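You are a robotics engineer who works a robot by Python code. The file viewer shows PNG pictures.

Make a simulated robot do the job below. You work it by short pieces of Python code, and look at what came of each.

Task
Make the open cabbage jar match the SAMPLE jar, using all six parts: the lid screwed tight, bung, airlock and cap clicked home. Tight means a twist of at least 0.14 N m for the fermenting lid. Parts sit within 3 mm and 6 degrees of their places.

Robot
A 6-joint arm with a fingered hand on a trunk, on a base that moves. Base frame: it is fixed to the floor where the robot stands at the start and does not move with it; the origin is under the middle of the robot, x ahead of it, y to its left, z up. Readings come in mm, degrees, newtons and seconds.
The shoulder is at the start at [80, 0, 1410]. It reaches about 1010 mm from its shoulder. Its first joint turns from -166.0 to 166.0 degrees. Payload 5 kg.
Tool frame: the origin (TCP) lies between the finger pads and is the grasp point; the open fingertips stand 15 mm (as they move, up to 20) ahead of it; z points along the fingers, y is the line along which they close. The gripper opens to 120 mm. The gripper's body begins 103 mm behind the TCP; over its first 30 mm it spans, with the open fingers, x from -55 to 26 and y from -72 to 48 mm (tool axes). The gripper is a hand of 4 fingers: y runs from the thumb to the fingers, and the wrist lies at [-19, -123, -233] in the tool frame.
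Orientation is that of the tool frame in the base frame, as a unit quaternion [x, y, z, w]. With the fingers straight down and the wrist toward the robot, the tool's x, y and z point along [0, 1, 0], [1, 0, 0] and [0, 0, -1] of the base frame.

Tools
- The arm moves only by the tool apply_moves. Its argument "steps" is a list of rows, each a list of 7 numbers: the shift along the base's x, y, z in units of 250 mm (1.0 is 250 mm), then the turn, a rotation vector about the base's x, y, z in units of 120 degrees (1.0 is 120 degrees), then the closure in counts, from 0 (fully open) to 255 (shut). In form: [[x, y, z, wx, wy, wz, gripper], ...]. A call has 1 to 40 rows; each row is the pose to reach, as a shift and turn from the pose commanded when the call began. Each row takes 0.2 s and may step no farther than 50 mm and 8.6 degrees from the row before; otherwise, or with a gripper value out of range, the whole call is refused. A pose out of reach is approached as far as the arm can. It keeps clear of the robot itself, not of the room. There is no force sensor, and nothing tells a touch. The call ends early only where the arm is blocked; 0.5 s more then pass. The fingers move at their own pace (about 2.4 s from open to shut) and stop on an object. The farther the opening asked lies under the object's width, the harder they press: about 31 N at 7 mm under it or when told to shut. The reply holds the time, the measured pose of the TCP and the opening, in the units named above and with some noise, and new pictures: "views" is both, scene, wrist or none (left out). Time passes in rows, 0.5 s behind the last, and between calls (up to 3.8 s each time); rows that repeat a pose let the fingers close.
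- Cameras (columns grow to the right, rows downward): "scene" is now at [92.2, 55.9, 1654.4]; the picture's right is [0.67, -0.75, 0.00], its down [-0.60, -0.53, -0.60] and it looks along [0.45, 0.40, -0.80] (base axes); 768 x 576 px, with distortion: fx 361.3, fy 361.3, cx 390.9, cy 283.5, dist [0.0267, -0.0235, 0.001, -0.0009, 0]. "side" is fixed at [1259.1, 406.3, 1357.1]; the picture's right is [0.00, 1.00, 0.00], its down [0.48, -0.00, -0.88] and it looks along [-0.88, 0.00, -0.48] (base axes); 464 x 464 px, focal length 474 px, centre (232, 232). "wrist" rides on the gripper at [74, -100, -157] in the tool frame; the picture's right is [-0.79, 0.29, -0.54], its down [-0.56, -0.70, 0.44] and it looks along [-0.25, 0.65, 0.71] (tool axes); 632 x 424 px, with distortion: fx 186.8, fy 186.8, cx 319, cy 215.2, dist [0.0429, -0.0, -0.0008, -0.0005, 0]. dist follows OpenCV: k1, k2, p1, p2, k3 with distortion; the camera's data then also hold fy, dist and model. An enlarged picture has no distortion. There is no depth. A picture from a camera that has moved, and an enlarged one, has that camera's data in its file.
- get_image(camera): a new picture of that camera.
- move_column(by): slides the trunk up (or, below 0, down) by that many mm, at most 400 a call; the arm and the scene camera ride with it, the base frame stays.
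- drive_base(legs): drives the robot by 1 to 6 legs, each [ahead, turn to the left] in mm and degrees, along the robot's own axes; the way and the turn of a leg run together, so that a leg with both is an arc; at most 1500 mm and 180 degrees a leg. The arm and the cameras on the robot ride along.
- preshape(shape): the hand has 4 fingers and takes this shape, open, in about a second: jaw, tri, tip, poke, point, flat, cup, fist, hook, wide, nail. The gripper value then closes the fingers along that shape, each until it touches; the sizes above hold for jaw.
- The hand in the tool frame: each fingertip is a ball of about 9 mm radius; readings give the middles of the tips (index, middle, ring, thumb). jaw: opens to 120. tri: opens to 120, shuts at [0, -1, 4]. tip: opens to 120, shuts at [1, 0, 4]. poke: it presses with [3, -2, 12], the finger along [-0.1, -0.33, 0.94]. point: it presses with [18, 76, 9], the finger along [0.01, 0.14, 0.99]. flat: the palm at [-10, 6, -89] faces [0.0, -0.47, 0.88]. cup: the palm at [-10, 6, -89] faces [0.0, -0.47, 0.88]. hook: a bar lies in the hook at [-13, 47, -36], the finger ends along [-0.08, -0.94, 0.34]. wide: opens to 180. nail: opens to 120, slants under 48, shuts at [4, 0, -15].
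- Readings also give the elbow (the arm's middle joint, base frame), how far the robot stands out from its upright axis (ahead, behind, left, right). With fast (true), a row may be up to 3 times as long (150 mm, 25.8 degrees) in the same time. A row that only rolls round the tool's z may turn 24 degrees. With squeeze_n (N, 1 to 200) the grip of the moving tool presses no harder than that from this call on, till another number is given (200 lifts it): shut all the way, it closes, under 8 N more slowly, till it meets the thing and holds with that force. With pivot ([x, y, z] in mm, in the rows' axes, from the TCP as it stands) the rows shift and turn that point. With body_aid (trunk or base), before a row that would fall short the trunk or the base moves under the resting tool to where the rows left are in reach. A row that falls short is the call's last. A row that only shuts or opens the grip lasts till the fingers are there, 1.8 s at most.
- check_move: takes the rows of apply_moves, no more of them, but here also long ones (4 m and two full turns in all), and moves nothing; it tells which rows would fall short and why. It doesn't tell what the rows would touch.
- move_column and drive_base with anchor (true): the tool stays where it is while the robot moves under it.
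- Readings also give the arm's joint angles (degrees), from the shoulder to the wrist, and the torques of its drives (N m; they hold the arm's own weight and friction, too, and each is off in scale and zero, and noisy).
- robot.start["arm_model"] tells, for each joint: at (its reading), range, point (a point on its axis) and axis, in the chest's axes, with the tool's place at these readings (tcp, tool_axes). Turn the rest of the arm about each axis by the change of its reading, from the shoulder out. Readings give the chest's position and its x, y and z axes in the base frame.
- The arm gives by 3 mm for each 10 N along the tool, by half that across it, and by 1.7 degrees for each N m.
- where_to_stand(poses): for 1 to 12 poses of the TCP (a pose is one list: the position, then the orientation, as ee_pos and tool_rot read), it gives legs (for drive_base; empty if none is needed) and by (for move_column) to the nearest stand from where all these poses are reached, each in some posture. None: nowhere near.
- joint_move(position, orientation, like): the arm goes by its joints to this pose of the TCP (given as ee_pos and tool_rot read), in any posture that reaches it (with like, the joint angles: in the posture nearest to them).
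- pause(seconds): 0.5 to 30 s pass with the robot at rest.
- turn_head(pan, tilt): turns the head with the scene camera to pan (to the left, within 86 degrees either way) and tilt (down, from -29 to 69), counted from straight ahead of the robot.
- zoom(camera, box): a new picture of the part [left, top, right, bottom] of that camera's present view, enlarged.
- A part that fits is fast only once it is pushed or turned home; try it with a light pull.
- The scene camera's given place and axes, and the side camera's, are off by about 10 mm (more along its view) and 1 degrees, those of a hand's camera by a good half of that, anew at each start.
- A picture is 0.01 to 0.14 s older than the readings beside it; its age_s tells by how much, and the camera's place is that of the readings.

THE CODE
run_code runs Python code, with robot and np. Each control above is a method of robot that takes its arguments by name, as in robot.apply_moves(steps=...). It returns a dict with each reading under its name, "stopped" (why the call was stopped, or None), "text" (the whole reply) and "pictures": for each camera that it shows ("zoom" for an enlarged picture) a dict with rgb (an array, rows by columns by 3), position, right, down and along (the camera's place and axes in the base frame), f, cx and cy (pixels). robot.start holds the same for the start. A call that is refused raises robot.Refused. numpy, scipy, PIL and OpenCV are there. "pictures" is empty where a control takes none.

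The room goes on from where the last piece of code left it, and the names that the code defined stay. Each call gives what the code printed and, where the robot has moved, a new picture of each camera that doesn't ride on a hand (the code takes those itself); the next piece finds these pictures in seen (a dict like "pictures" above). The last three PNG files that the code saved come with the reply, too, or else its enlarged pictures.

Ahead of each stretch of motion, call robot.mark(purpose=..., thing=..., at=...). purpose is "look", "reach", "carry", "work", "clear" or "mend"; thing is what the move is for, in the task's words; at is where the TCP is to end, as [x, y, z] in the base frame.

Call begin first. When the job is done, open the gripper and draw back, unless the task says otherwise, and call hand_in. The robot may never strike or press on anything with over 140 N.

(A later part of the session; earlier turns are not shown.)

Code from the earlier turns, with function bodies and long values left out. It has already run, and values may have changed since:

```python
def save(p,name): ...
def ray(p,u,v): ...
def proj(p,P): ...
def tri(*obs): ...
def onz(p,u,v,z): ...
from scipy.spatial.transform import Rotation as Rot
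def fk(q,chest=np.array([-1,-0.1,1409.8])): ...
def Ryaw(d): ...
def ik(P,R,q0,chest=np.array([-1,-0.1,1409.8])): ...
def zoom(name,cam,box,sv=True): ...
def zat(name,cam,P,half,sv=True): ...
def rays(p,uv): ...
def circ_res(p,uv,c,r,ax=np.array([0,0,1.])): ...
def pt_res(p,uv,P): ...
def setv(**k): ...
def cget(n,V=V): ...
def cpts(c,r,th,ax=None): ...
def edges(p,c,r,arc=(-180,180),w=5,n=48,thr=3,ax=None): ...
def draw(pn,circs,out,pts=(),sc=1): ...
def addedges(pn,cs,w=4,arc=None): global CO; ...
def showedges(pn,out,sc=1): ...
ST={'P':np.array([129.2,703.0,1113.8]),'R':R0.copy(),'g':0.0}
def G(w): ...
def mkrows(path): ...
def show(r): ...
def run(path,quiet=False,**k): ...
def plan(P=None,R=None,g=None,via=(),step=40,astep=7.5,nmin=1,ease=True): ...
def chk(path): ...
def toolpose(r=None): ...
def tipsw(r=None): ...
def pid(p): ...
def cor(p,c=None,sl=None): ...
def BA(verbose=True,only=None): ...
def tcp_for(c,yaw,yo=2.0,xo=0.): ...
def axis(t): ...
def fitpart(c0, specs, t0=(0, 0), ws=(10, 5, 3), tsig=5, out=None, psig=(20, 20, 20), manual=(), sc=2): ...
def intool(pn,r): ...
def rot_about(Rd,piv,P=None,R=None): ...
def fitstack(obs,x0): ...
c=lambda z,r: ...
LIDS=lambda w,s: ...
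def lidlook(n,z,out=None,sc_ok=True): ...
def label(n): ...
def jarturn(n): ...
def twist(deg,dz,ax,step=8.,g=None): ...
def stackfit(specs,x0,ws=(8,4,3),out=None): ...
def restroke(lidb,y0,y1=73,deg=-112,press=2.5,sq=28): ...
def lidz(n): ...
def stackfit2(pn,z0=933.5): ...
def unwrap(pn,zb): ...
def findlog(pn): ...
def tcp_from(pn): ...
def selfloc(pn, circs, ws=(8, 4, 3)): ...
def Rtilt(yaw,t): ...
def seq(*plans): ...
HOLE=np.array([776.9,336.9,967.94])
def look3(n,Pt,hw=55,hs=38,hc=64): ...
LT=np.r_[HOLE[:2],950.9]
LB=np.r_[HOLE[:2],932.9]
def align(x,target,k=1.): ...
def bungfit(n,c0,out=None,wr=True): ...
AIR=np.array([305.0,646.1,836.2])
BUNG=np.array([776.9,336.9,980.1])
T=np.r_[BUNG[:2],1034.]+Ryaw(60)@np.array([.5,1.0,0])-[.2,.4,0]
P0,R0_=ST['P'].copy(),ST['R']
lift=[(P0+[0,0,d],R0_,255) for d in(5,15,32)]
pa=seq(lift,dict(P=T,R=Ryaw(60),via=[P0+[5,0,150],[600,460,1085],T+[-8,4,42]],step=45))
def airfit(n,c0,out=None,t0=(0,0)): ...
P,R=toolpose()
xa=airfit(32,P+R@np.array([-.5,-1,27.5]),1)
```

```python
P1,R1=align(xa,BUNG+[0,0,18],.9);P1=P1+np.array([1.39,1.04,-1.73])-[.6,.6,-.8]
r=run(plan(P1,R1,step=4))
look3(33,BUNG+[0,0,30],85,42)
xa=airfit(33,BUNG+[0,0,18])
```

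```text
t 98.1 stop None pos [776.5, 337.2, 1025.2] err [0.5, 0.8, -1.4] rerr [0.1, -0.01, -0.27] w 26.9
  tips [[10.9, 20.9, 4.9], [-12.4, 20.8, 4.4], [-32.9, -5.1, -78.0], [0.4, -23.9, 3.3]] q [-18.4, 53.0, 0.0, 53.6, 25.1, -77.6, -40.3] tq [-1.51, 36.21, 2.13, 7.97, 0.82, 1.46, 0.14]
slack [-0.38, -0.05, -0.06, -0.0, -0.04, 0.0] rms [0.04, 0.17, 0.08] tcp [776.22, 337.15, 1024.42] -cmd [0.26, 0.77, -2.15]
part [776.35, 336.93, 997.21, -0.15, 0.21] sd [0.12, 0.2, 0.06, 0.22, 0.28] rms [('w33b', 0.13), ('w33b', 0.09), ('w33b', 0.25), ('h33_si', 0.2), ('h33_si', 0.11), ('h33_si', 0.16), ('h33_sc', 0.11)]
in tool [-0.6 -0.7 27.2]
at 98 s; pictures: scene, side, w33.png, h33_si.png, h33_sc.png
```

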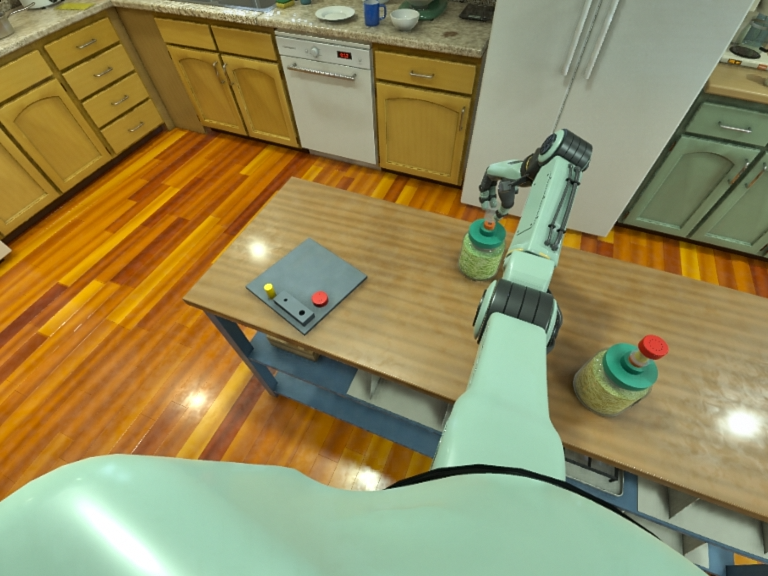

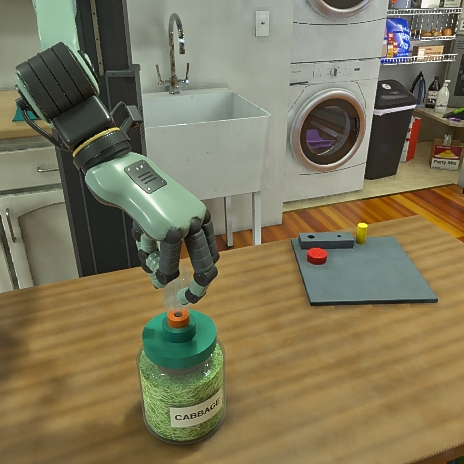

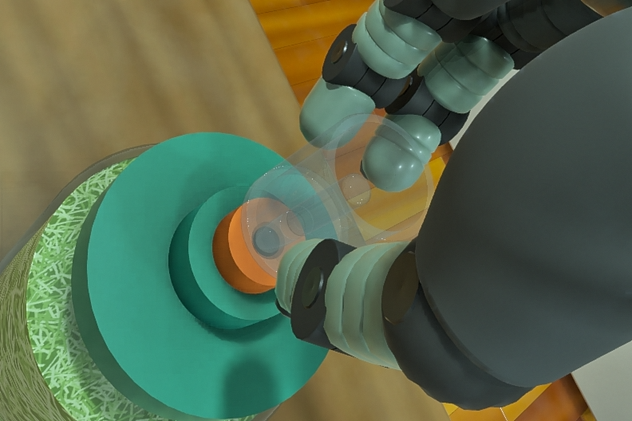

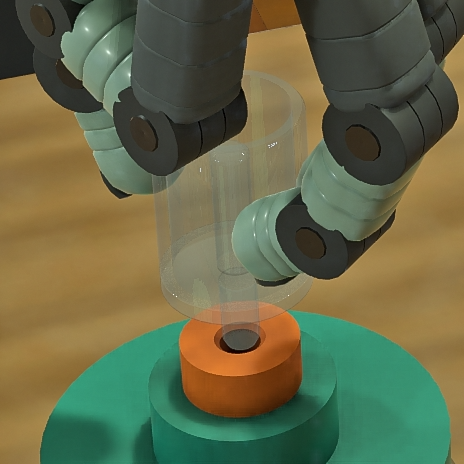

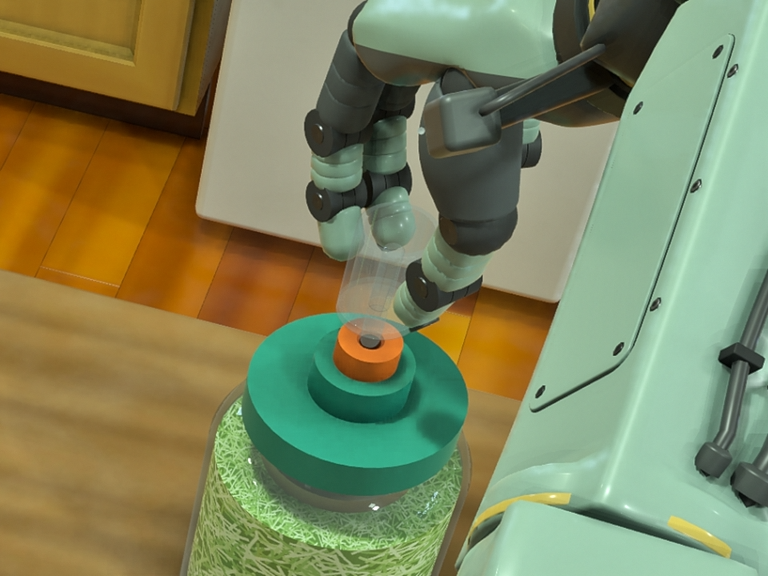

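```python
Pi=ST['P']+np.r_[BUNG[:2]-xa[:2],0];R1=ST['R'];gap=xa[2]-BUNG[2]
robot.mark(purpose='work',thing='airlock',at=(Pi-[0,0,gap]).tolist())
r=run([(Pi-[0,0,d],R1,255) for d in(1.5,4.5,8.5,12.5,16,gap+2,gap+4.5,gap+7)],squeeze_n=28)
look3(34,BUNG+[0,0,22],85,42)
xa=airfit(34,BUNG+[0,0,.5])
```

```text
t 99.9 stop None pos [777.5, 337.0, 1008.3] err [1.0, 0.6, 5.8] rerr [0.29, -0.18, -0.27] w 25.1
  tips [[10.9, 20.9, 4.9], [-12.4, 20.8, 4.4], [-32.9, -5.1, -78.0], [0.4, -23.9, 3.3]] q [-18.3, 52.7, 0.0, 51.0, 25.5, -74.9, -41.7] tq [-1.71, 29.26, 2.28, 5.51, -0.02, 1.23, 0.0]
slack [-0.42, 0.45, 0.43, -0.04, -0.0, -0.02] rms [0.05, 0.13, 0.06] tcp [776.87, 336.78, 1007.66] -cmd [0.36, 0.43, 5.19]
part [777.01, 336.89, 980.55, 0.15, 0.02] sd [0.11, 0.19, 0.06, 0.23, 0.26] rms [('w34b', 0.07), ('w34b', 0.13), ('w34b', 0.22), ('h34_si', 0.09), ('h34_si', 0.22), ('h34_si', 0.15), ('h34_sc', 0.06)]
in tool [-0.3 -0.4 27.1]
at 100 s; pictures: scene, side, w34.png, h34_si.png, h34_sc.png
```

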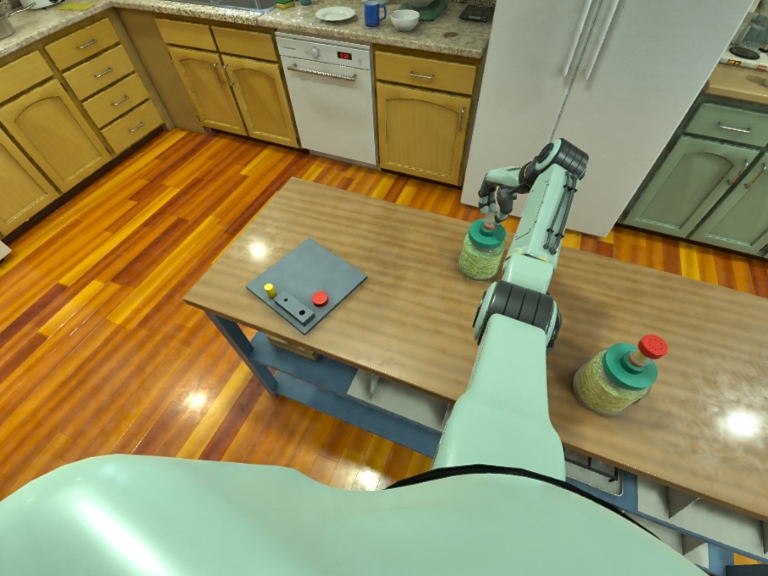

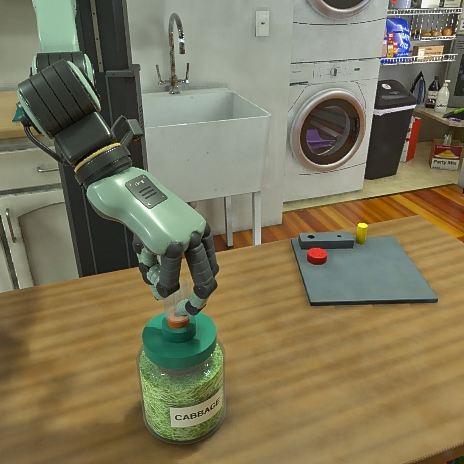

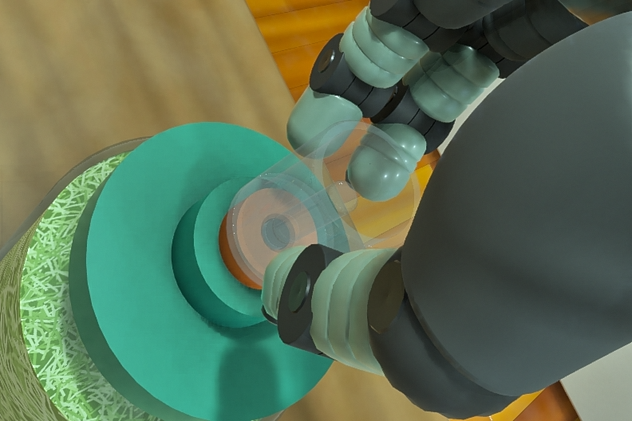

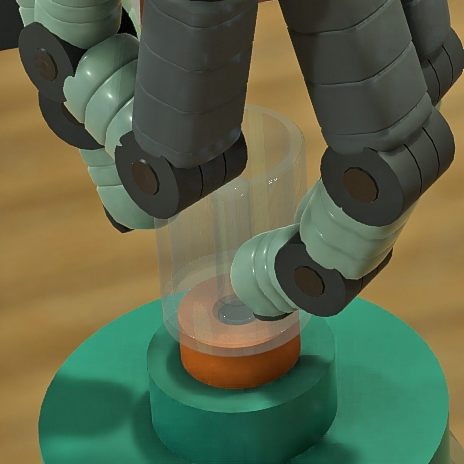

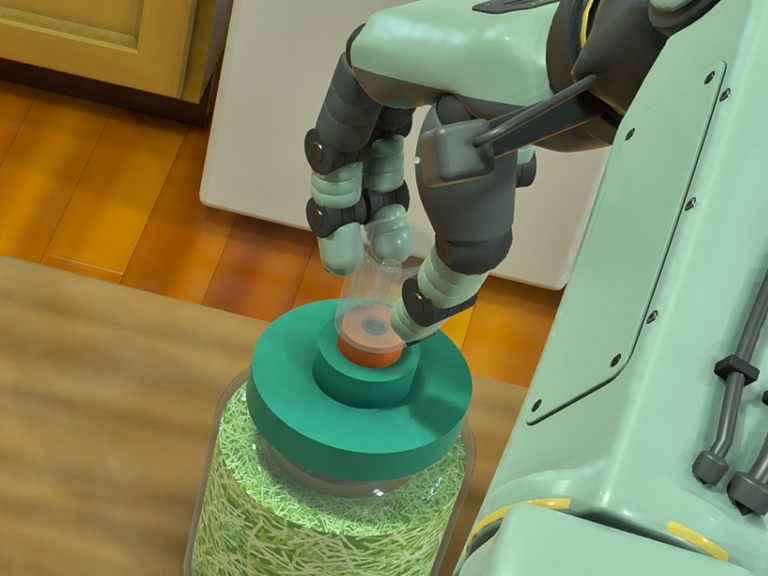

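```python
r=run([(Pi-[0,0,d],R1,255) for d in(gap+2.5,gap-1.3)])
look3(35,BUNG+[0,0,22],85,42)
xa=airfit(35,BUNG+[0,0,.5])
```

```text
t 100.5 stop None pos [775.8, 336.8, 1007.6] err [-0.7, 0.4, -3.2] rerr [0.1, -0.01, -0.27] w 24.9
  tips [[10.9, 20.9, 4.9], [-12.4, 20.8, 4.4], [-32.9, -5.1, -78.0], [0.4, -23.9, 3.3]] q [-18.3, 52.6, 0.0, 51.6, 25.3, -75.6, -41.3] tq [-1.39, 37.72, 2.26, 9.46, 0.87, 1.43, 0.2]
slack [-0.01, -0.03, 0.67, 0.02, 0.02, -0.02] rms [0.03, 0.13, 0.06] tcp [776.68, 336.74, 1008.43] -cmd [0.17, 0.39, -2.34]
part [777.01, 336.93, 980.63, 0.04, -0.05] sd [0.11, 0.19, 0.06, 0.22, 0.26] rms [('w35b', 0.08), ('w35b', 0.11), ('w35b', 0.23), ('h35_si', 0.07), ('h35_si', 0.21), ('h35_si', 0.15), ('h35_sc', 0.09)]
in tool [-0.5 -0.2 27.8]
at 101 s; pictures: scene, side, w35.png, h35_si.png, h35_sc.png
```

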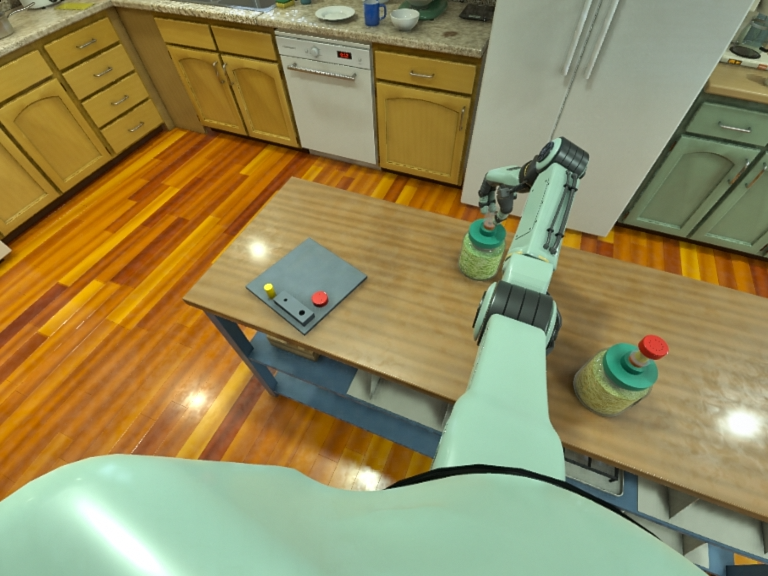

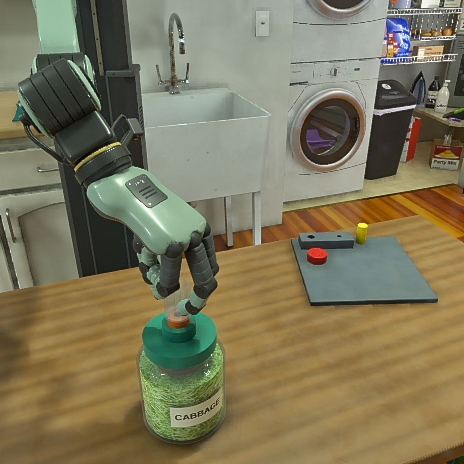

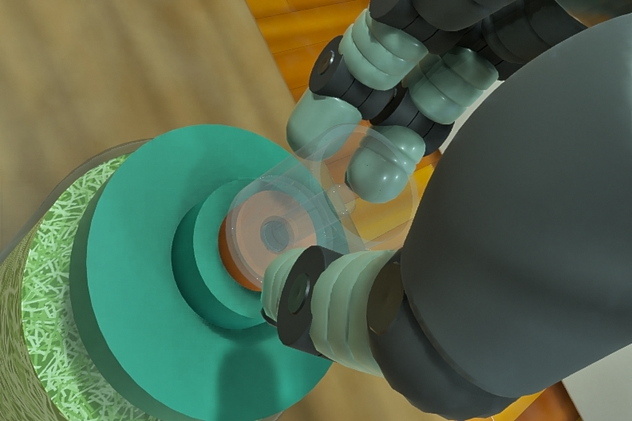

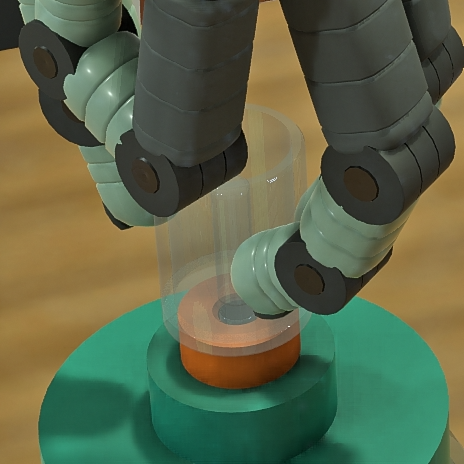

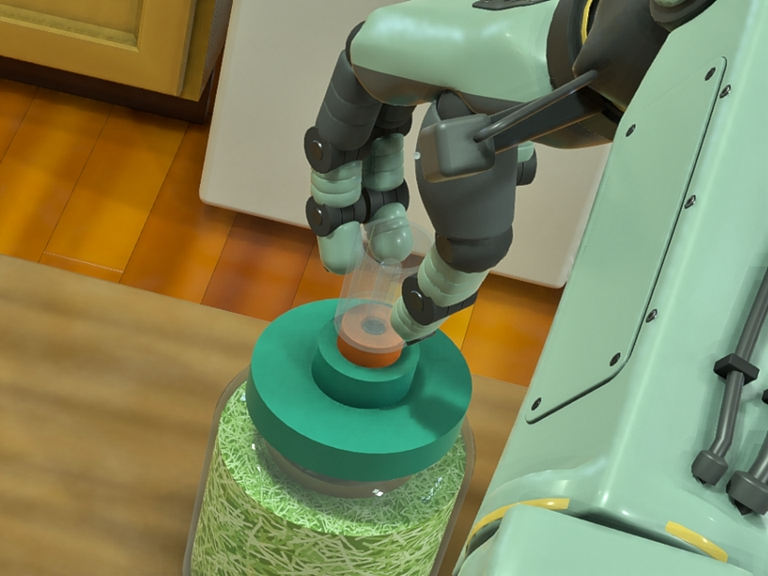

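```python
ev=stackfit([('w30','t','r',(100,260)),('w30','b','r',(-60,60)),('w23b','t','r',(100,260)),('w23b','b','r',(-60,60)),('h30_si','t','r',(100,260)),('h30_si','b','r',(-60,60)),('air_sc','t','r',(100,260)),('w30','tt','rt',(-180,180)),('w23b','tt','rt',(-180,180))],dict(x=294.2,y=699.5,t=859.3,b=814.5,r=10.8,tt=860.5,rt=9),ws=(4,3))
BELL=np.array([ev['x'],ev['y'],ev['tt']])
Pn=Pi-[0,0,gap+.3];op=G(50)
robot.mark(purpose='clear',thing='airlock',at=(Pn+[0,0,48]).tolist())
r=run([(Pn,R1,255),(Pn,R1,op),(Pn+[0,0,8],R1,op),(Pn+[0,0,27],R1,op),(Pn+[0,0,48],R1,op)],quiet=True)
OFF=np.array([.4,.5,-.5])
T=tcp_for(BELL+[0,0,-1.5],10,yo=0,xo=-.4)
robot.mark(purpose='reach',thing='yellow bell',at=T.tolist())
pa=plan(T+[0,0,25],Ryaw(10),G(40),via=[[715,385,1085],[325,670,1000]],step=45);chk(pa)
r=run(pa)
zat('w36','wrist',BELL-[0,0,15],60);zat('h36_si','side',BELL,38);zat('j36_si','side',BUNG+[0,0,20],42,sv=False);zat('j36_sc','scene',BUNG,64,sv=False)
P,R=selfloc('w36',[(np.r_[BELL[:2],ev['t']],ev['r'],(100,260)),(BELL,ev['rt'],(-180,180)),(np.r_[BELL[:2],ev['b']],ev['r'],(-60,60))])
draw('h36_si',[(BELL,ev['rt']),(np.r_[BELL[:2],ev['b']],ev['r'])],'a.png',sc=2)
```

```text
{'x': 294.2, 'y': 699.52, 't': 859.17, 'b': 814.18, 'r': 10.87, 'tt': 861.01, 'rt': 9.54} 0.18
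every row is in reach
fingertips at the last pose, as now bent (base frame): [[326.0, 716.0, 880.0], [330.0, 695.0, 881.0], [292.0, 666.0, 950.0], [259.0, 693.0, 882.0]]
t 106.8 stop None pos [293.6, 698.4, 883.3] err [-0.1, -1.0, -1.7] rerr [0.06, 0.25, 0.14] w 38.9
  tips [[11.0, 28.4, 5.0], [-10.6, 29.5, 4.9], [-33.2, -9.2, -66.7], [-0.5, -30.6, 4.5]] q [-81.6, 47.5, 0.0, 41.1, -35.5, -77.9, 75.9] tq [-1.3, 33.52, 2.3, 8.15, -1.53, 0.8, 0.07]
slack [-0.09, -0.22, 0.75, -0.03, -0.12, -0.01] rms [0.05, 0.29, 0.05] tcp [294.45, 699.4, 882.55] -cmd [0.72, -0.01, -2.46]
at 107 s; pictures: scene, side, w36.png, h36_si.png, a.png
```

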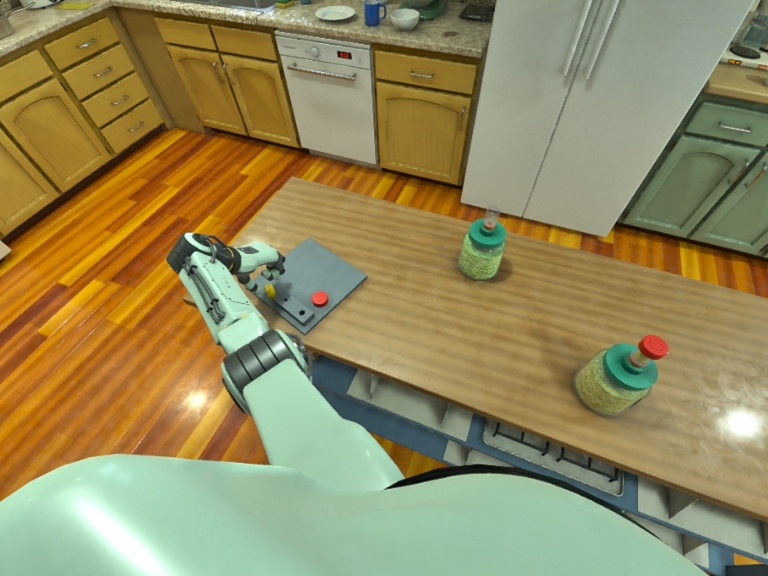

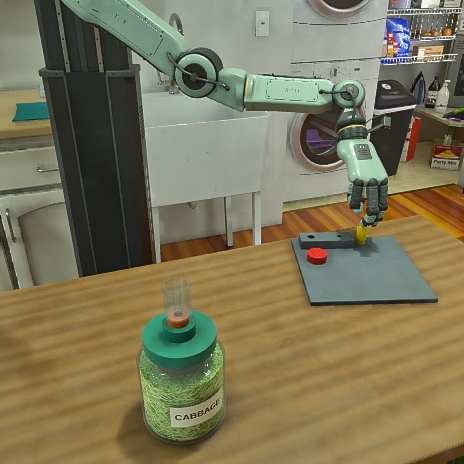

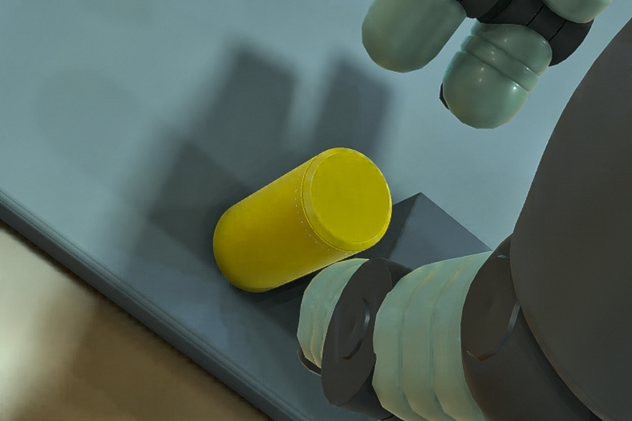

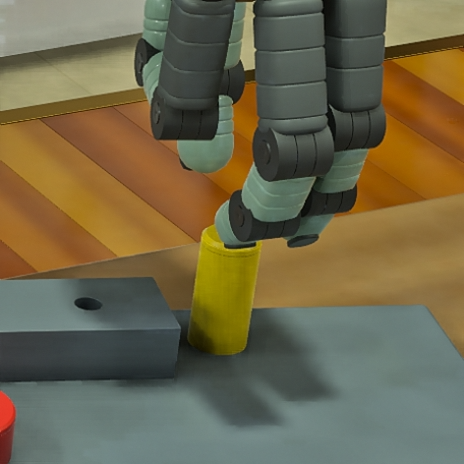

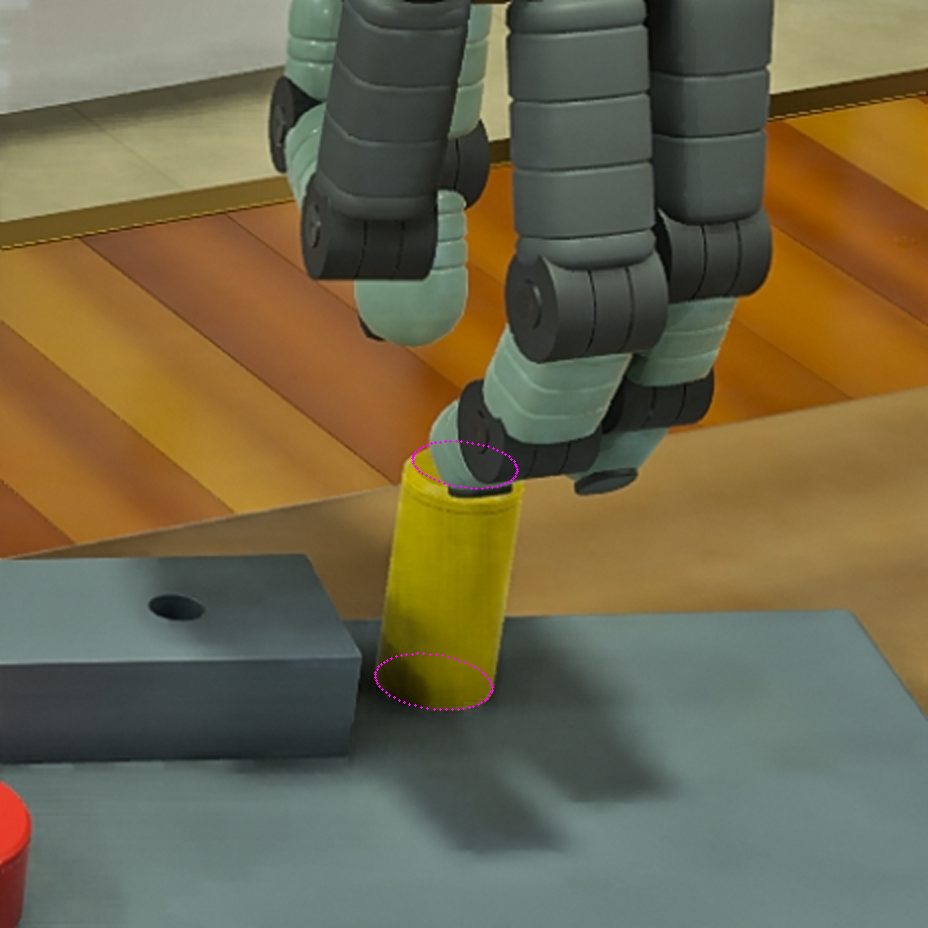

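```python
r=run(plan(T,g=G(30),step=11))
zat('w37','wrist',BELL-[0,0,15],53)
P,R=selfloc('w37',[(np.r_[BELL[:2],ev['t']],ev['r'],(110,250)),(np.r_[BELL[:2],ev['b']],ev['r'],(-60,30))])
print('bell top in tool',R.T@(BELL-P))
```

```text
t 108.0 stop None pos [294.4, 699.1, 859.5] err [0.7, -0.3, -0.5] rerr [0.15, 0.18, 0.14] w 28.9
  tips [[12.0, 23.6, 5.2], [-10.6, 22.9, 4.7], [-33.1, -9.3, -65.2], [0.2, -20.9, 3.1]] q [-81.6, 49.0, 0.0, 34.1, -36.3, -73.3, 79.2] tq [-1.76, 33.38, 2.21, 7.86, -1.6, 0.64, 0.11]
slack [0.39, 0.52, 0.37, -0.05, 0.1, -0.04] rms [0.1, 0.03] tcp [293.62, 699.57, 858.94] -cmd [-0.11, 0.16, -1.07]
bell top in tool [-0.1  0.6 -2.1]
at 108 s; pictures: scene, side, w37.png
```

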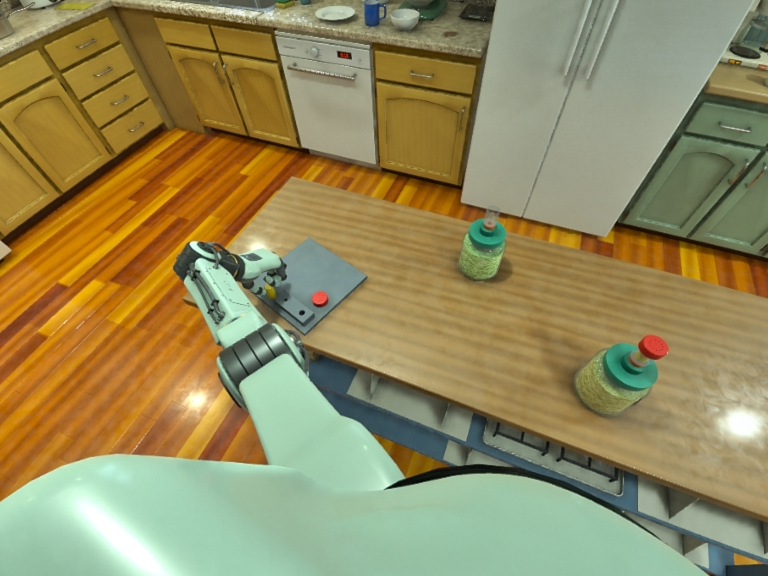

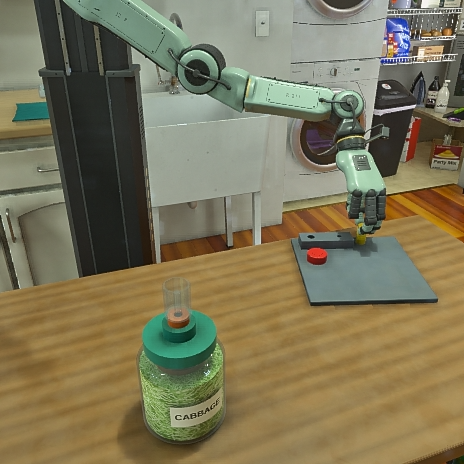

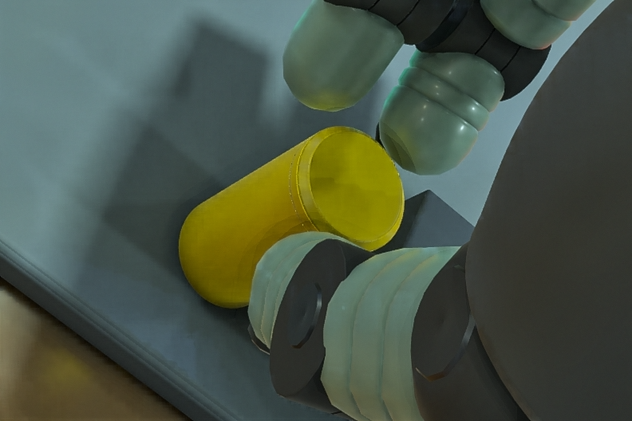

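```python
r=run([(ST['P'],ST['R'],255)],squeeze_n=9)
zat('w38','wrist',BELL-[0,0,15],53);zat('h38_si','side',BELL-[0,0,10],38)
draw('w38',[(BELL,ev['rt']),(np.r_[BELL[:2],ev['b']],ev['r'])],'a.png',sc=1)
```

```text
t 109.1 stop None pos [294.3, 699.0, 859.3] err [0.6, -0.4, -0.7] rerr [0.06, 0.25, 0.14] w 12.1
  tips [[12.1, 14.7, 4.1], [-10.7, 15.7, 5.5], [-32.8, -7.9, -68.4], [-0.2, -17.5, 4.3]] q [-81.6, 48.9, 0.0, 34.2, -36.3, -73.3, 79.2] tq [-1.46, 33.84, 2.26, 7.64, -1.61, 0.73, 0.14]
at 109 s; pictures: scene, side, w38.png, h38_si.png, a.png
```

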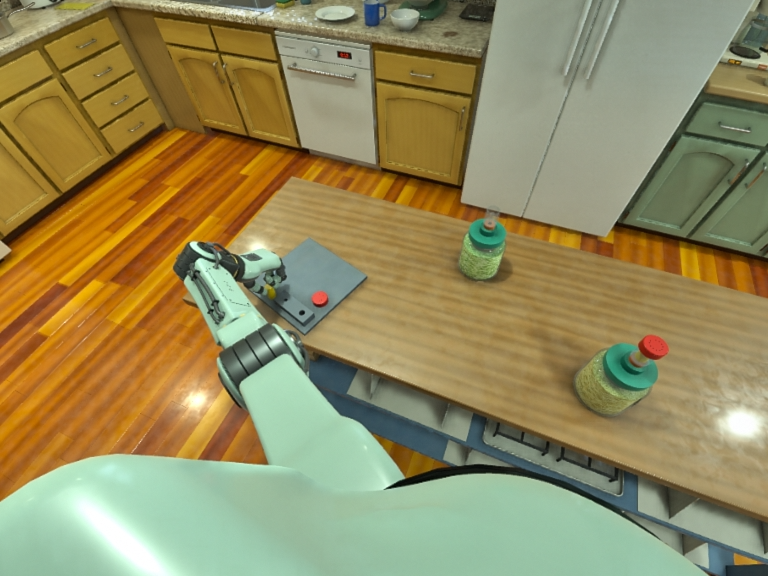

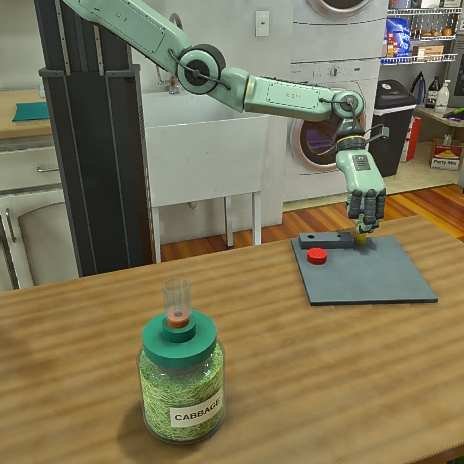

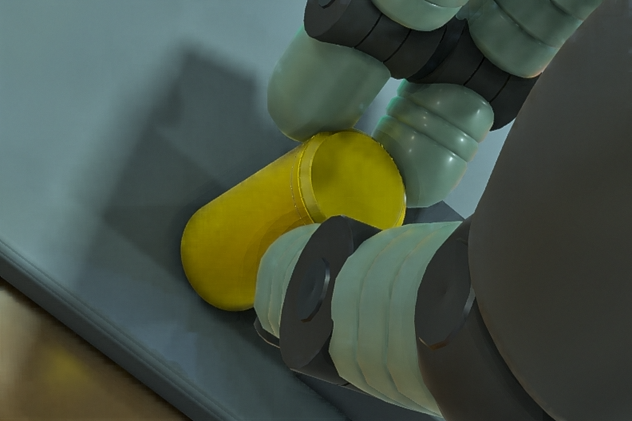

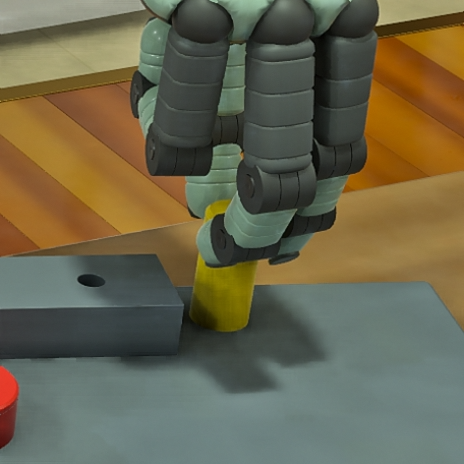

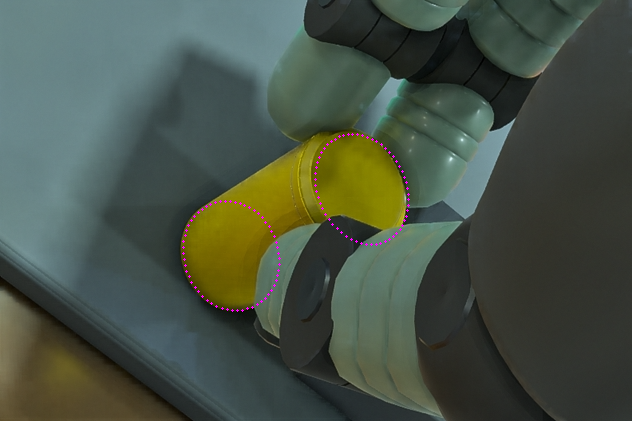

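```python
CUP=np.array([777.0,336.9,1026.3])
T=np.r_[CUP[:2],1080.]+Ryaw(60)@np.array([.3,.5,0])-[.5,.5,0]
robot.mark(purpose='carry',thing='yellow bell',at=[777.,337.,1040.])
P0,R0_=ST['P'].copy(),ST['R']
lift=[(P0+[0,1*(d>10),d],R0_,255) for d in(6,18,38)]
pa=seq(lift,dict(P=T,R=Ryaw(60),via=[P0+[10,0,150],[600,480,1115],T+[-10,5,40]],step=45));chk(pa)
r=run(pa)
look3(39,CUP+[0,0,15],85,45)
```

```text
every row is in reach
fingertips at the last pose, as now bent (base frame): [[774.0, 356.0, 1075.0], [794.0, 345.0, 1075.0], [802.0, 314.0, 1148.0], [768.0, 322.0, 1076.0]]
t 113.8 stop None pos [776.1, 336.3, 1079.5] err [-0.4, -0.7, -0.5] rerr [0.11, -0.03, -0.27] w 11.6
  tips [[12.1, 14.7, 4.1], [-11.0, 15.5, 4.0], [-33.1, -6.0, -78.3], [-0.2, -17.5, 4.3]] q [-18.7, 56.3, 0.0, 56.6, 23.6, -83.9, -37.6] tq [-1.32, 36.13, 2.16, 8.31, 0.75, 1.48, 0.19]
at 114 s; pictures: scene, side, w39.png, h39_si.png, h39_sc.png
```

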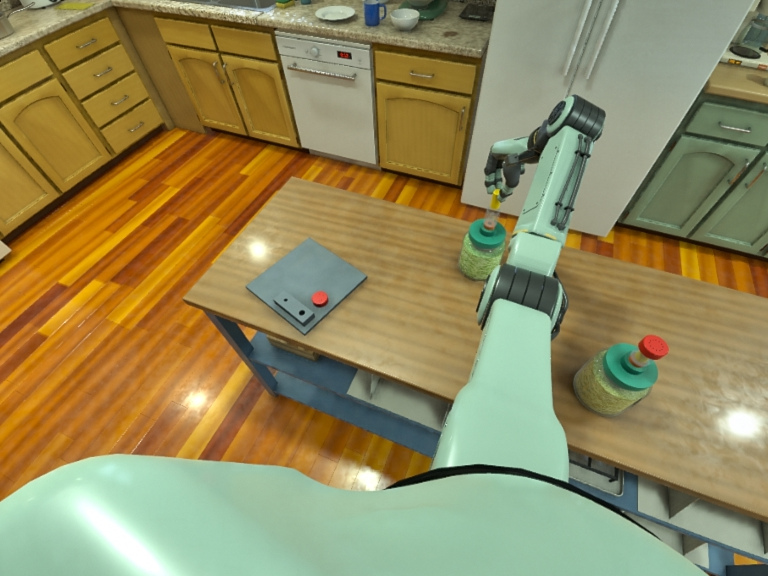

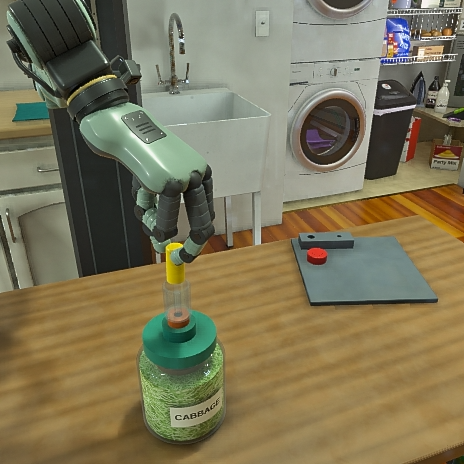

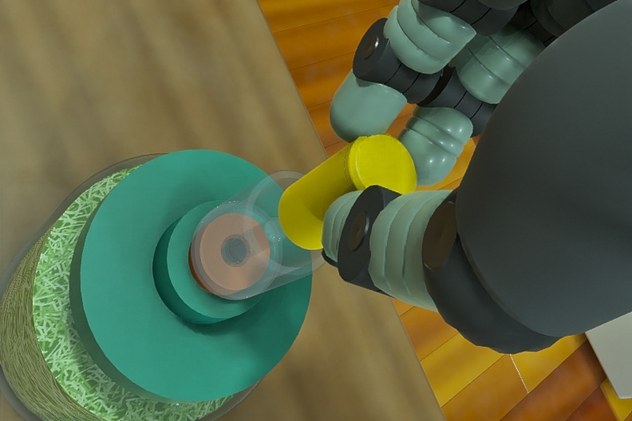

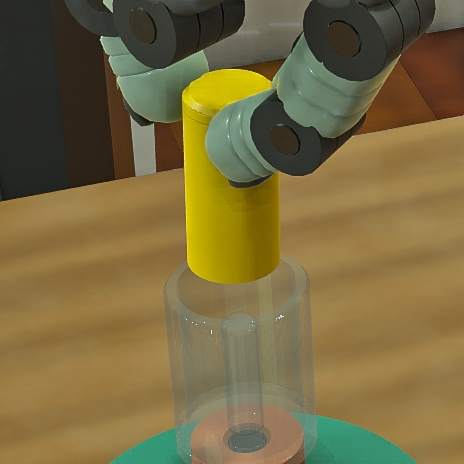

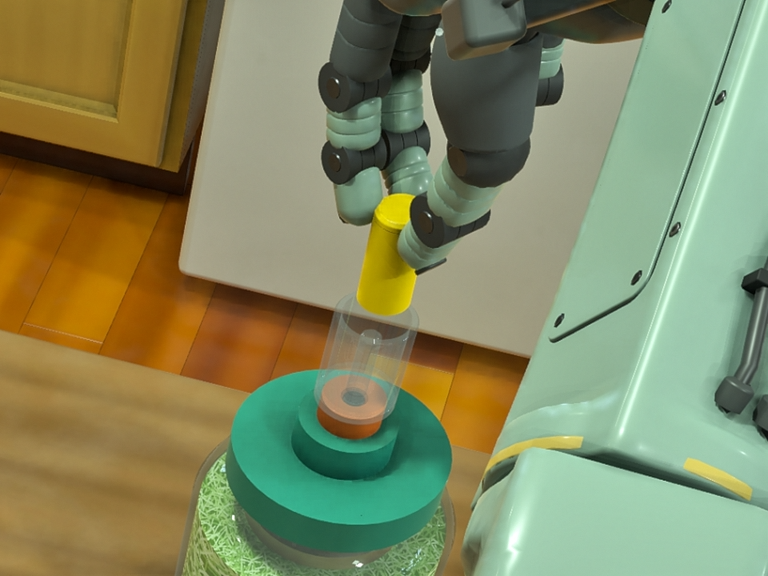

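```python
def bellfit(n,c0,out=None,top=True):
    P,R=selfloc(f'w{n}',[(HOLE,22,(-90,40)),(LT,48.5,(-120,40)),(LB,48.5,(-50,10))])
    w,s_,c=f'w{n}',f'h{n}_si',f'h{n}_sc'
    sp=[(w,0,10.87,(-80,40)),(w,45,10.87,(-70,-10)),(s_,0,10.87,(-80,80)),(s_,45,10.87,(-130,-85)),(s_,46.8,9.6,(150,220)),(c,0,10.87,(-80,80)),(c,45,10.87,(-170,-90))]
    x=fitpart(c0,sp,ws=(8,5,3),out=out);print('in tool',R.T@(x[:3]-P));return x
P,R=toolpose()
xe=bellfit(39,P+R@np.array([-.3,-.5,45]),1)
cv=stackfit([('j36_si','t',14.5,(-180,180)),('j36_si','b',17.6,(-60,60)),('j36_sc','t',14.5,(-180,180)),('j36_sc','b',17.6,(-60,60))],dict(x=777,y=336.9,t=1026.3,b=980.5),ws=(3,2))
```

```text
slack [0.03, 0.45, -0.14, -0.11, -0.02, -0.01] rms [0.02, 0.2, 0.17] tcp [776.89, 337.51, 1079.21] -cmd [0.4, 0.53, -0.79]
part [778.88, 337.23, 1034.6, -1.77, 1.77] sd [0.11, 0.13, 0.08, 0.19, 0.23] rms [('w39', 0.14), ('w39', 0.12), ('h39_si', 0.34), ('h39_si', 0.1), ('h39_si', 0.28), ('h39_sc', 0.3), ('h39_sc', 0.48)]
in tool [-1.9  0.7 44.6]
{'x': 776.91, 'y': 336.9, 't': 1026.38, 'b': 980.52} 0.08
at 114 s; pictures: f_w39.png, f_h39_si.png, f_h39_sc.png
```

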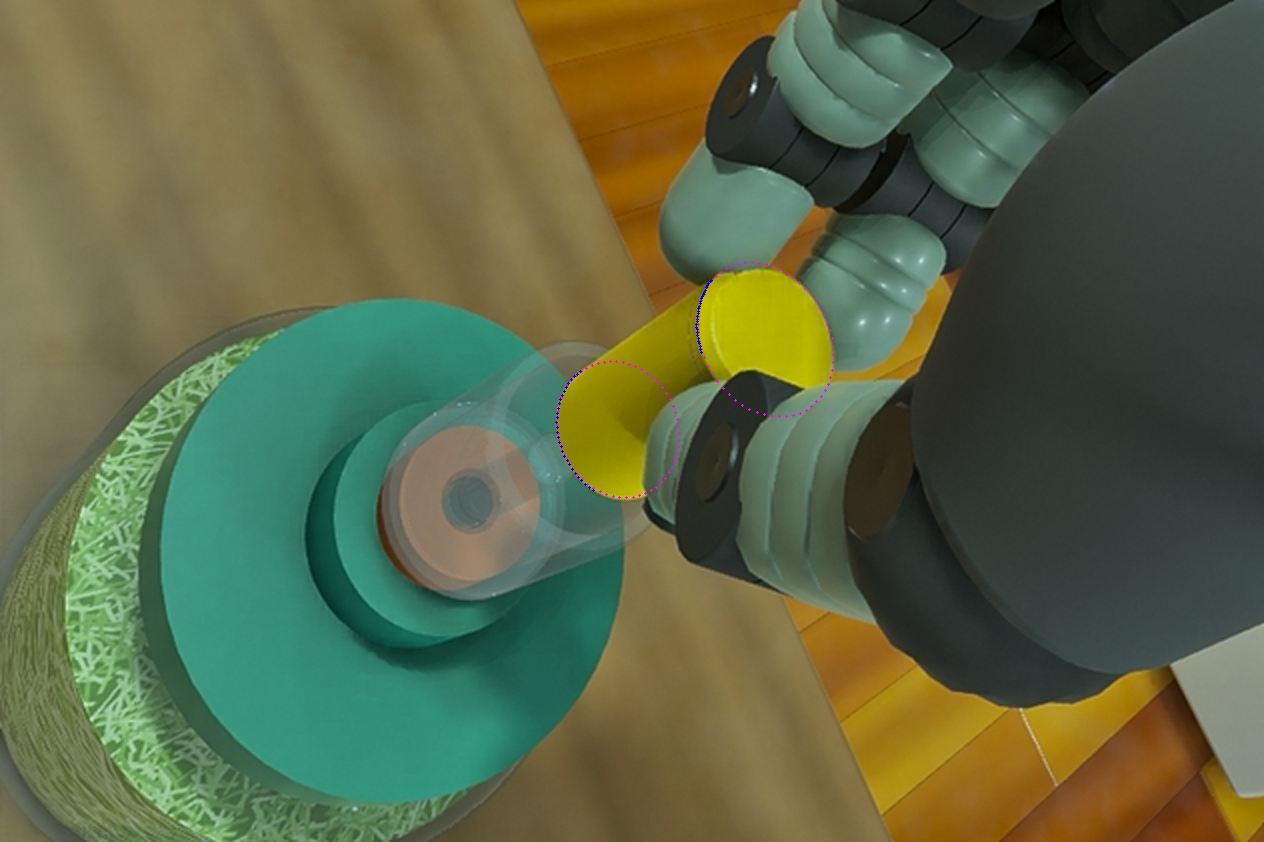

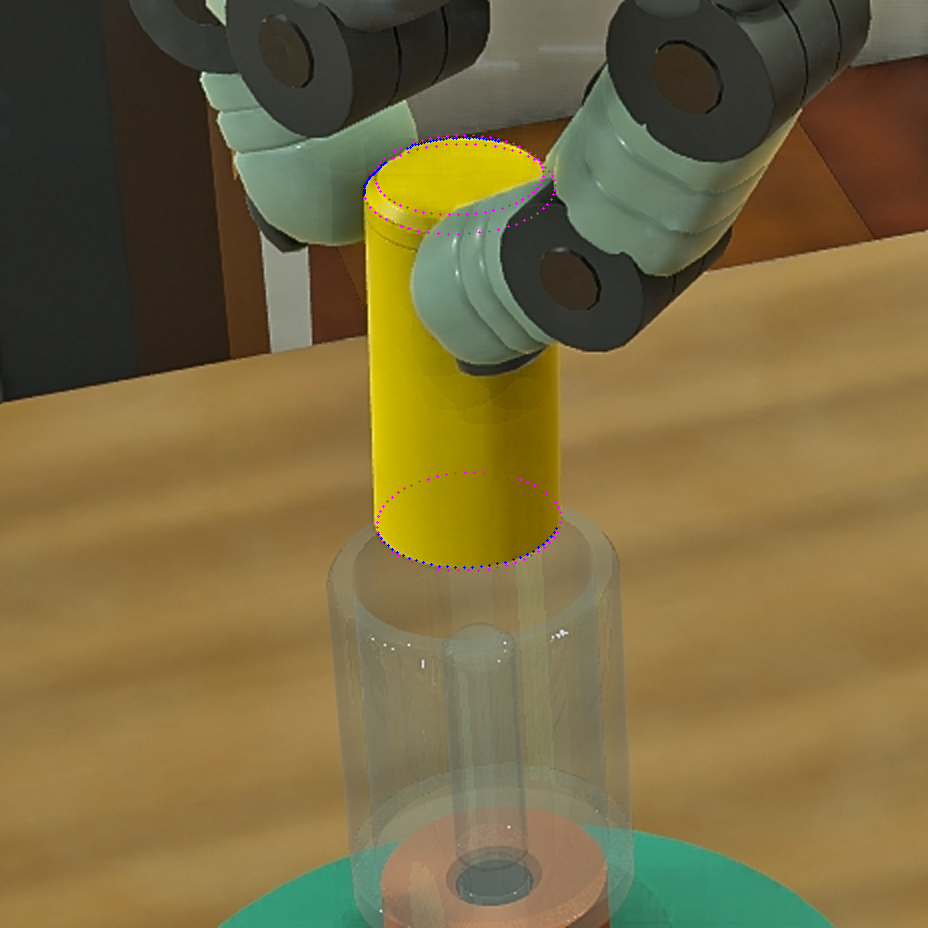

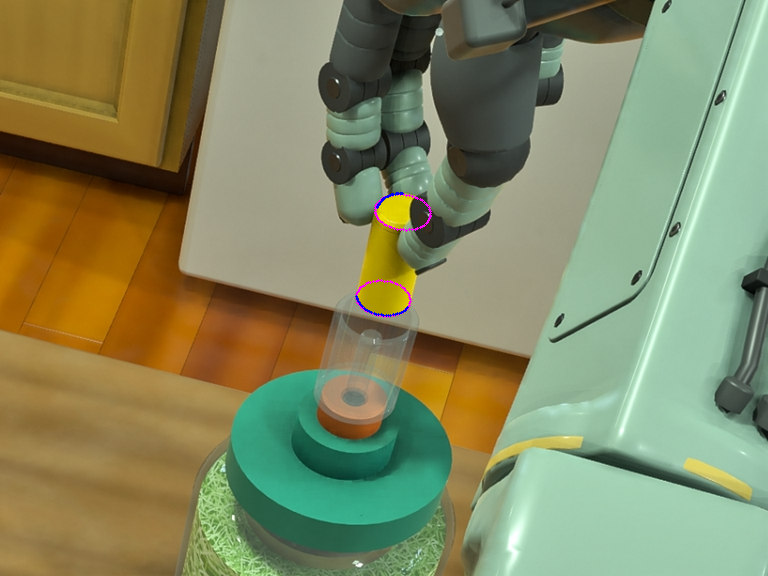

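```python
CUP=np.array([776.9,336.9,1026.38])
P1,R1=align(xe,np.r_[CUP[:2],1029.5],.9)
pa=[((ST['P']+P1)/2+[0,0,1],Rot.from_rotvec(Rot.from_matrix(R1@ST['R'].T).as_rotvec()/2).as_matrix()@ST['R'],255),(P1,R1,255)]+[(P1-[0,0,d],R1,255) for d in(7,15,23,29,32)]
r=run(pa)
look3(40,CUP+[0,0,-10],70,42)
P,R=selfloc('w40',[(HOLE,22,(-90,40)),(LT,48.5,(-120,40)),(LB,48.5,(-50,10))])
xe=fitpart(np.r_[CUP[:2],997.5],[('w40',0,10.87,(-80,40)),('w40',45,10.87,(-70,-10)),('h40_si',0,10.87,(-80,80)),('h40_si',45,10.87,(-130,-85)),('h40_sc',0,10.87,(-80,80)),('h40_sc',45,10.87,(-170,-90))],ws=(6,4,3),out=1)
```

```text
t 115.4 stop None pos [776.6, 335.9, 1041.0] err [0.8, 0.5, -1.9] rerr [0.13, -0.03, -0.16] w 10.3
  tips [[12.4, 14.1, 6.0], [-11.1, 15.6, 4.6], [-33.1, -6.0, -78.3], [-0.3, -16.6, 3.5]] q [-17.9, 54.9, 0.0, 52.4, 26.0, -79.7, -39.5] tq [-1.31, 35.89, 2.19, 8.51, 0.8, 1.42, 0.14]
slack [0.27, 0.07, -0.25, -0.03, 0.02, -0.01] rms [0.02, 0.15, 0.17] tcp [776.78, 336.0, 1040.53] -cmd [1.01, 0.62, -2.39]
part [776.35, 335.97, 996.02, 1.0, 1.67] sd [0.1, 0.1, 0.08, 0.18, 0.21] rms [('w40', 0.07), ('w40', 0.11), ('h40_si', 0.13), ('h40_si', 0.29), ('h40_sc', 0.15), ('h40_sc', 0.57)]
at 115 s; pictures: scene, side, f_w40.png, f_h40_si.png, f_h40_sc.png
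```

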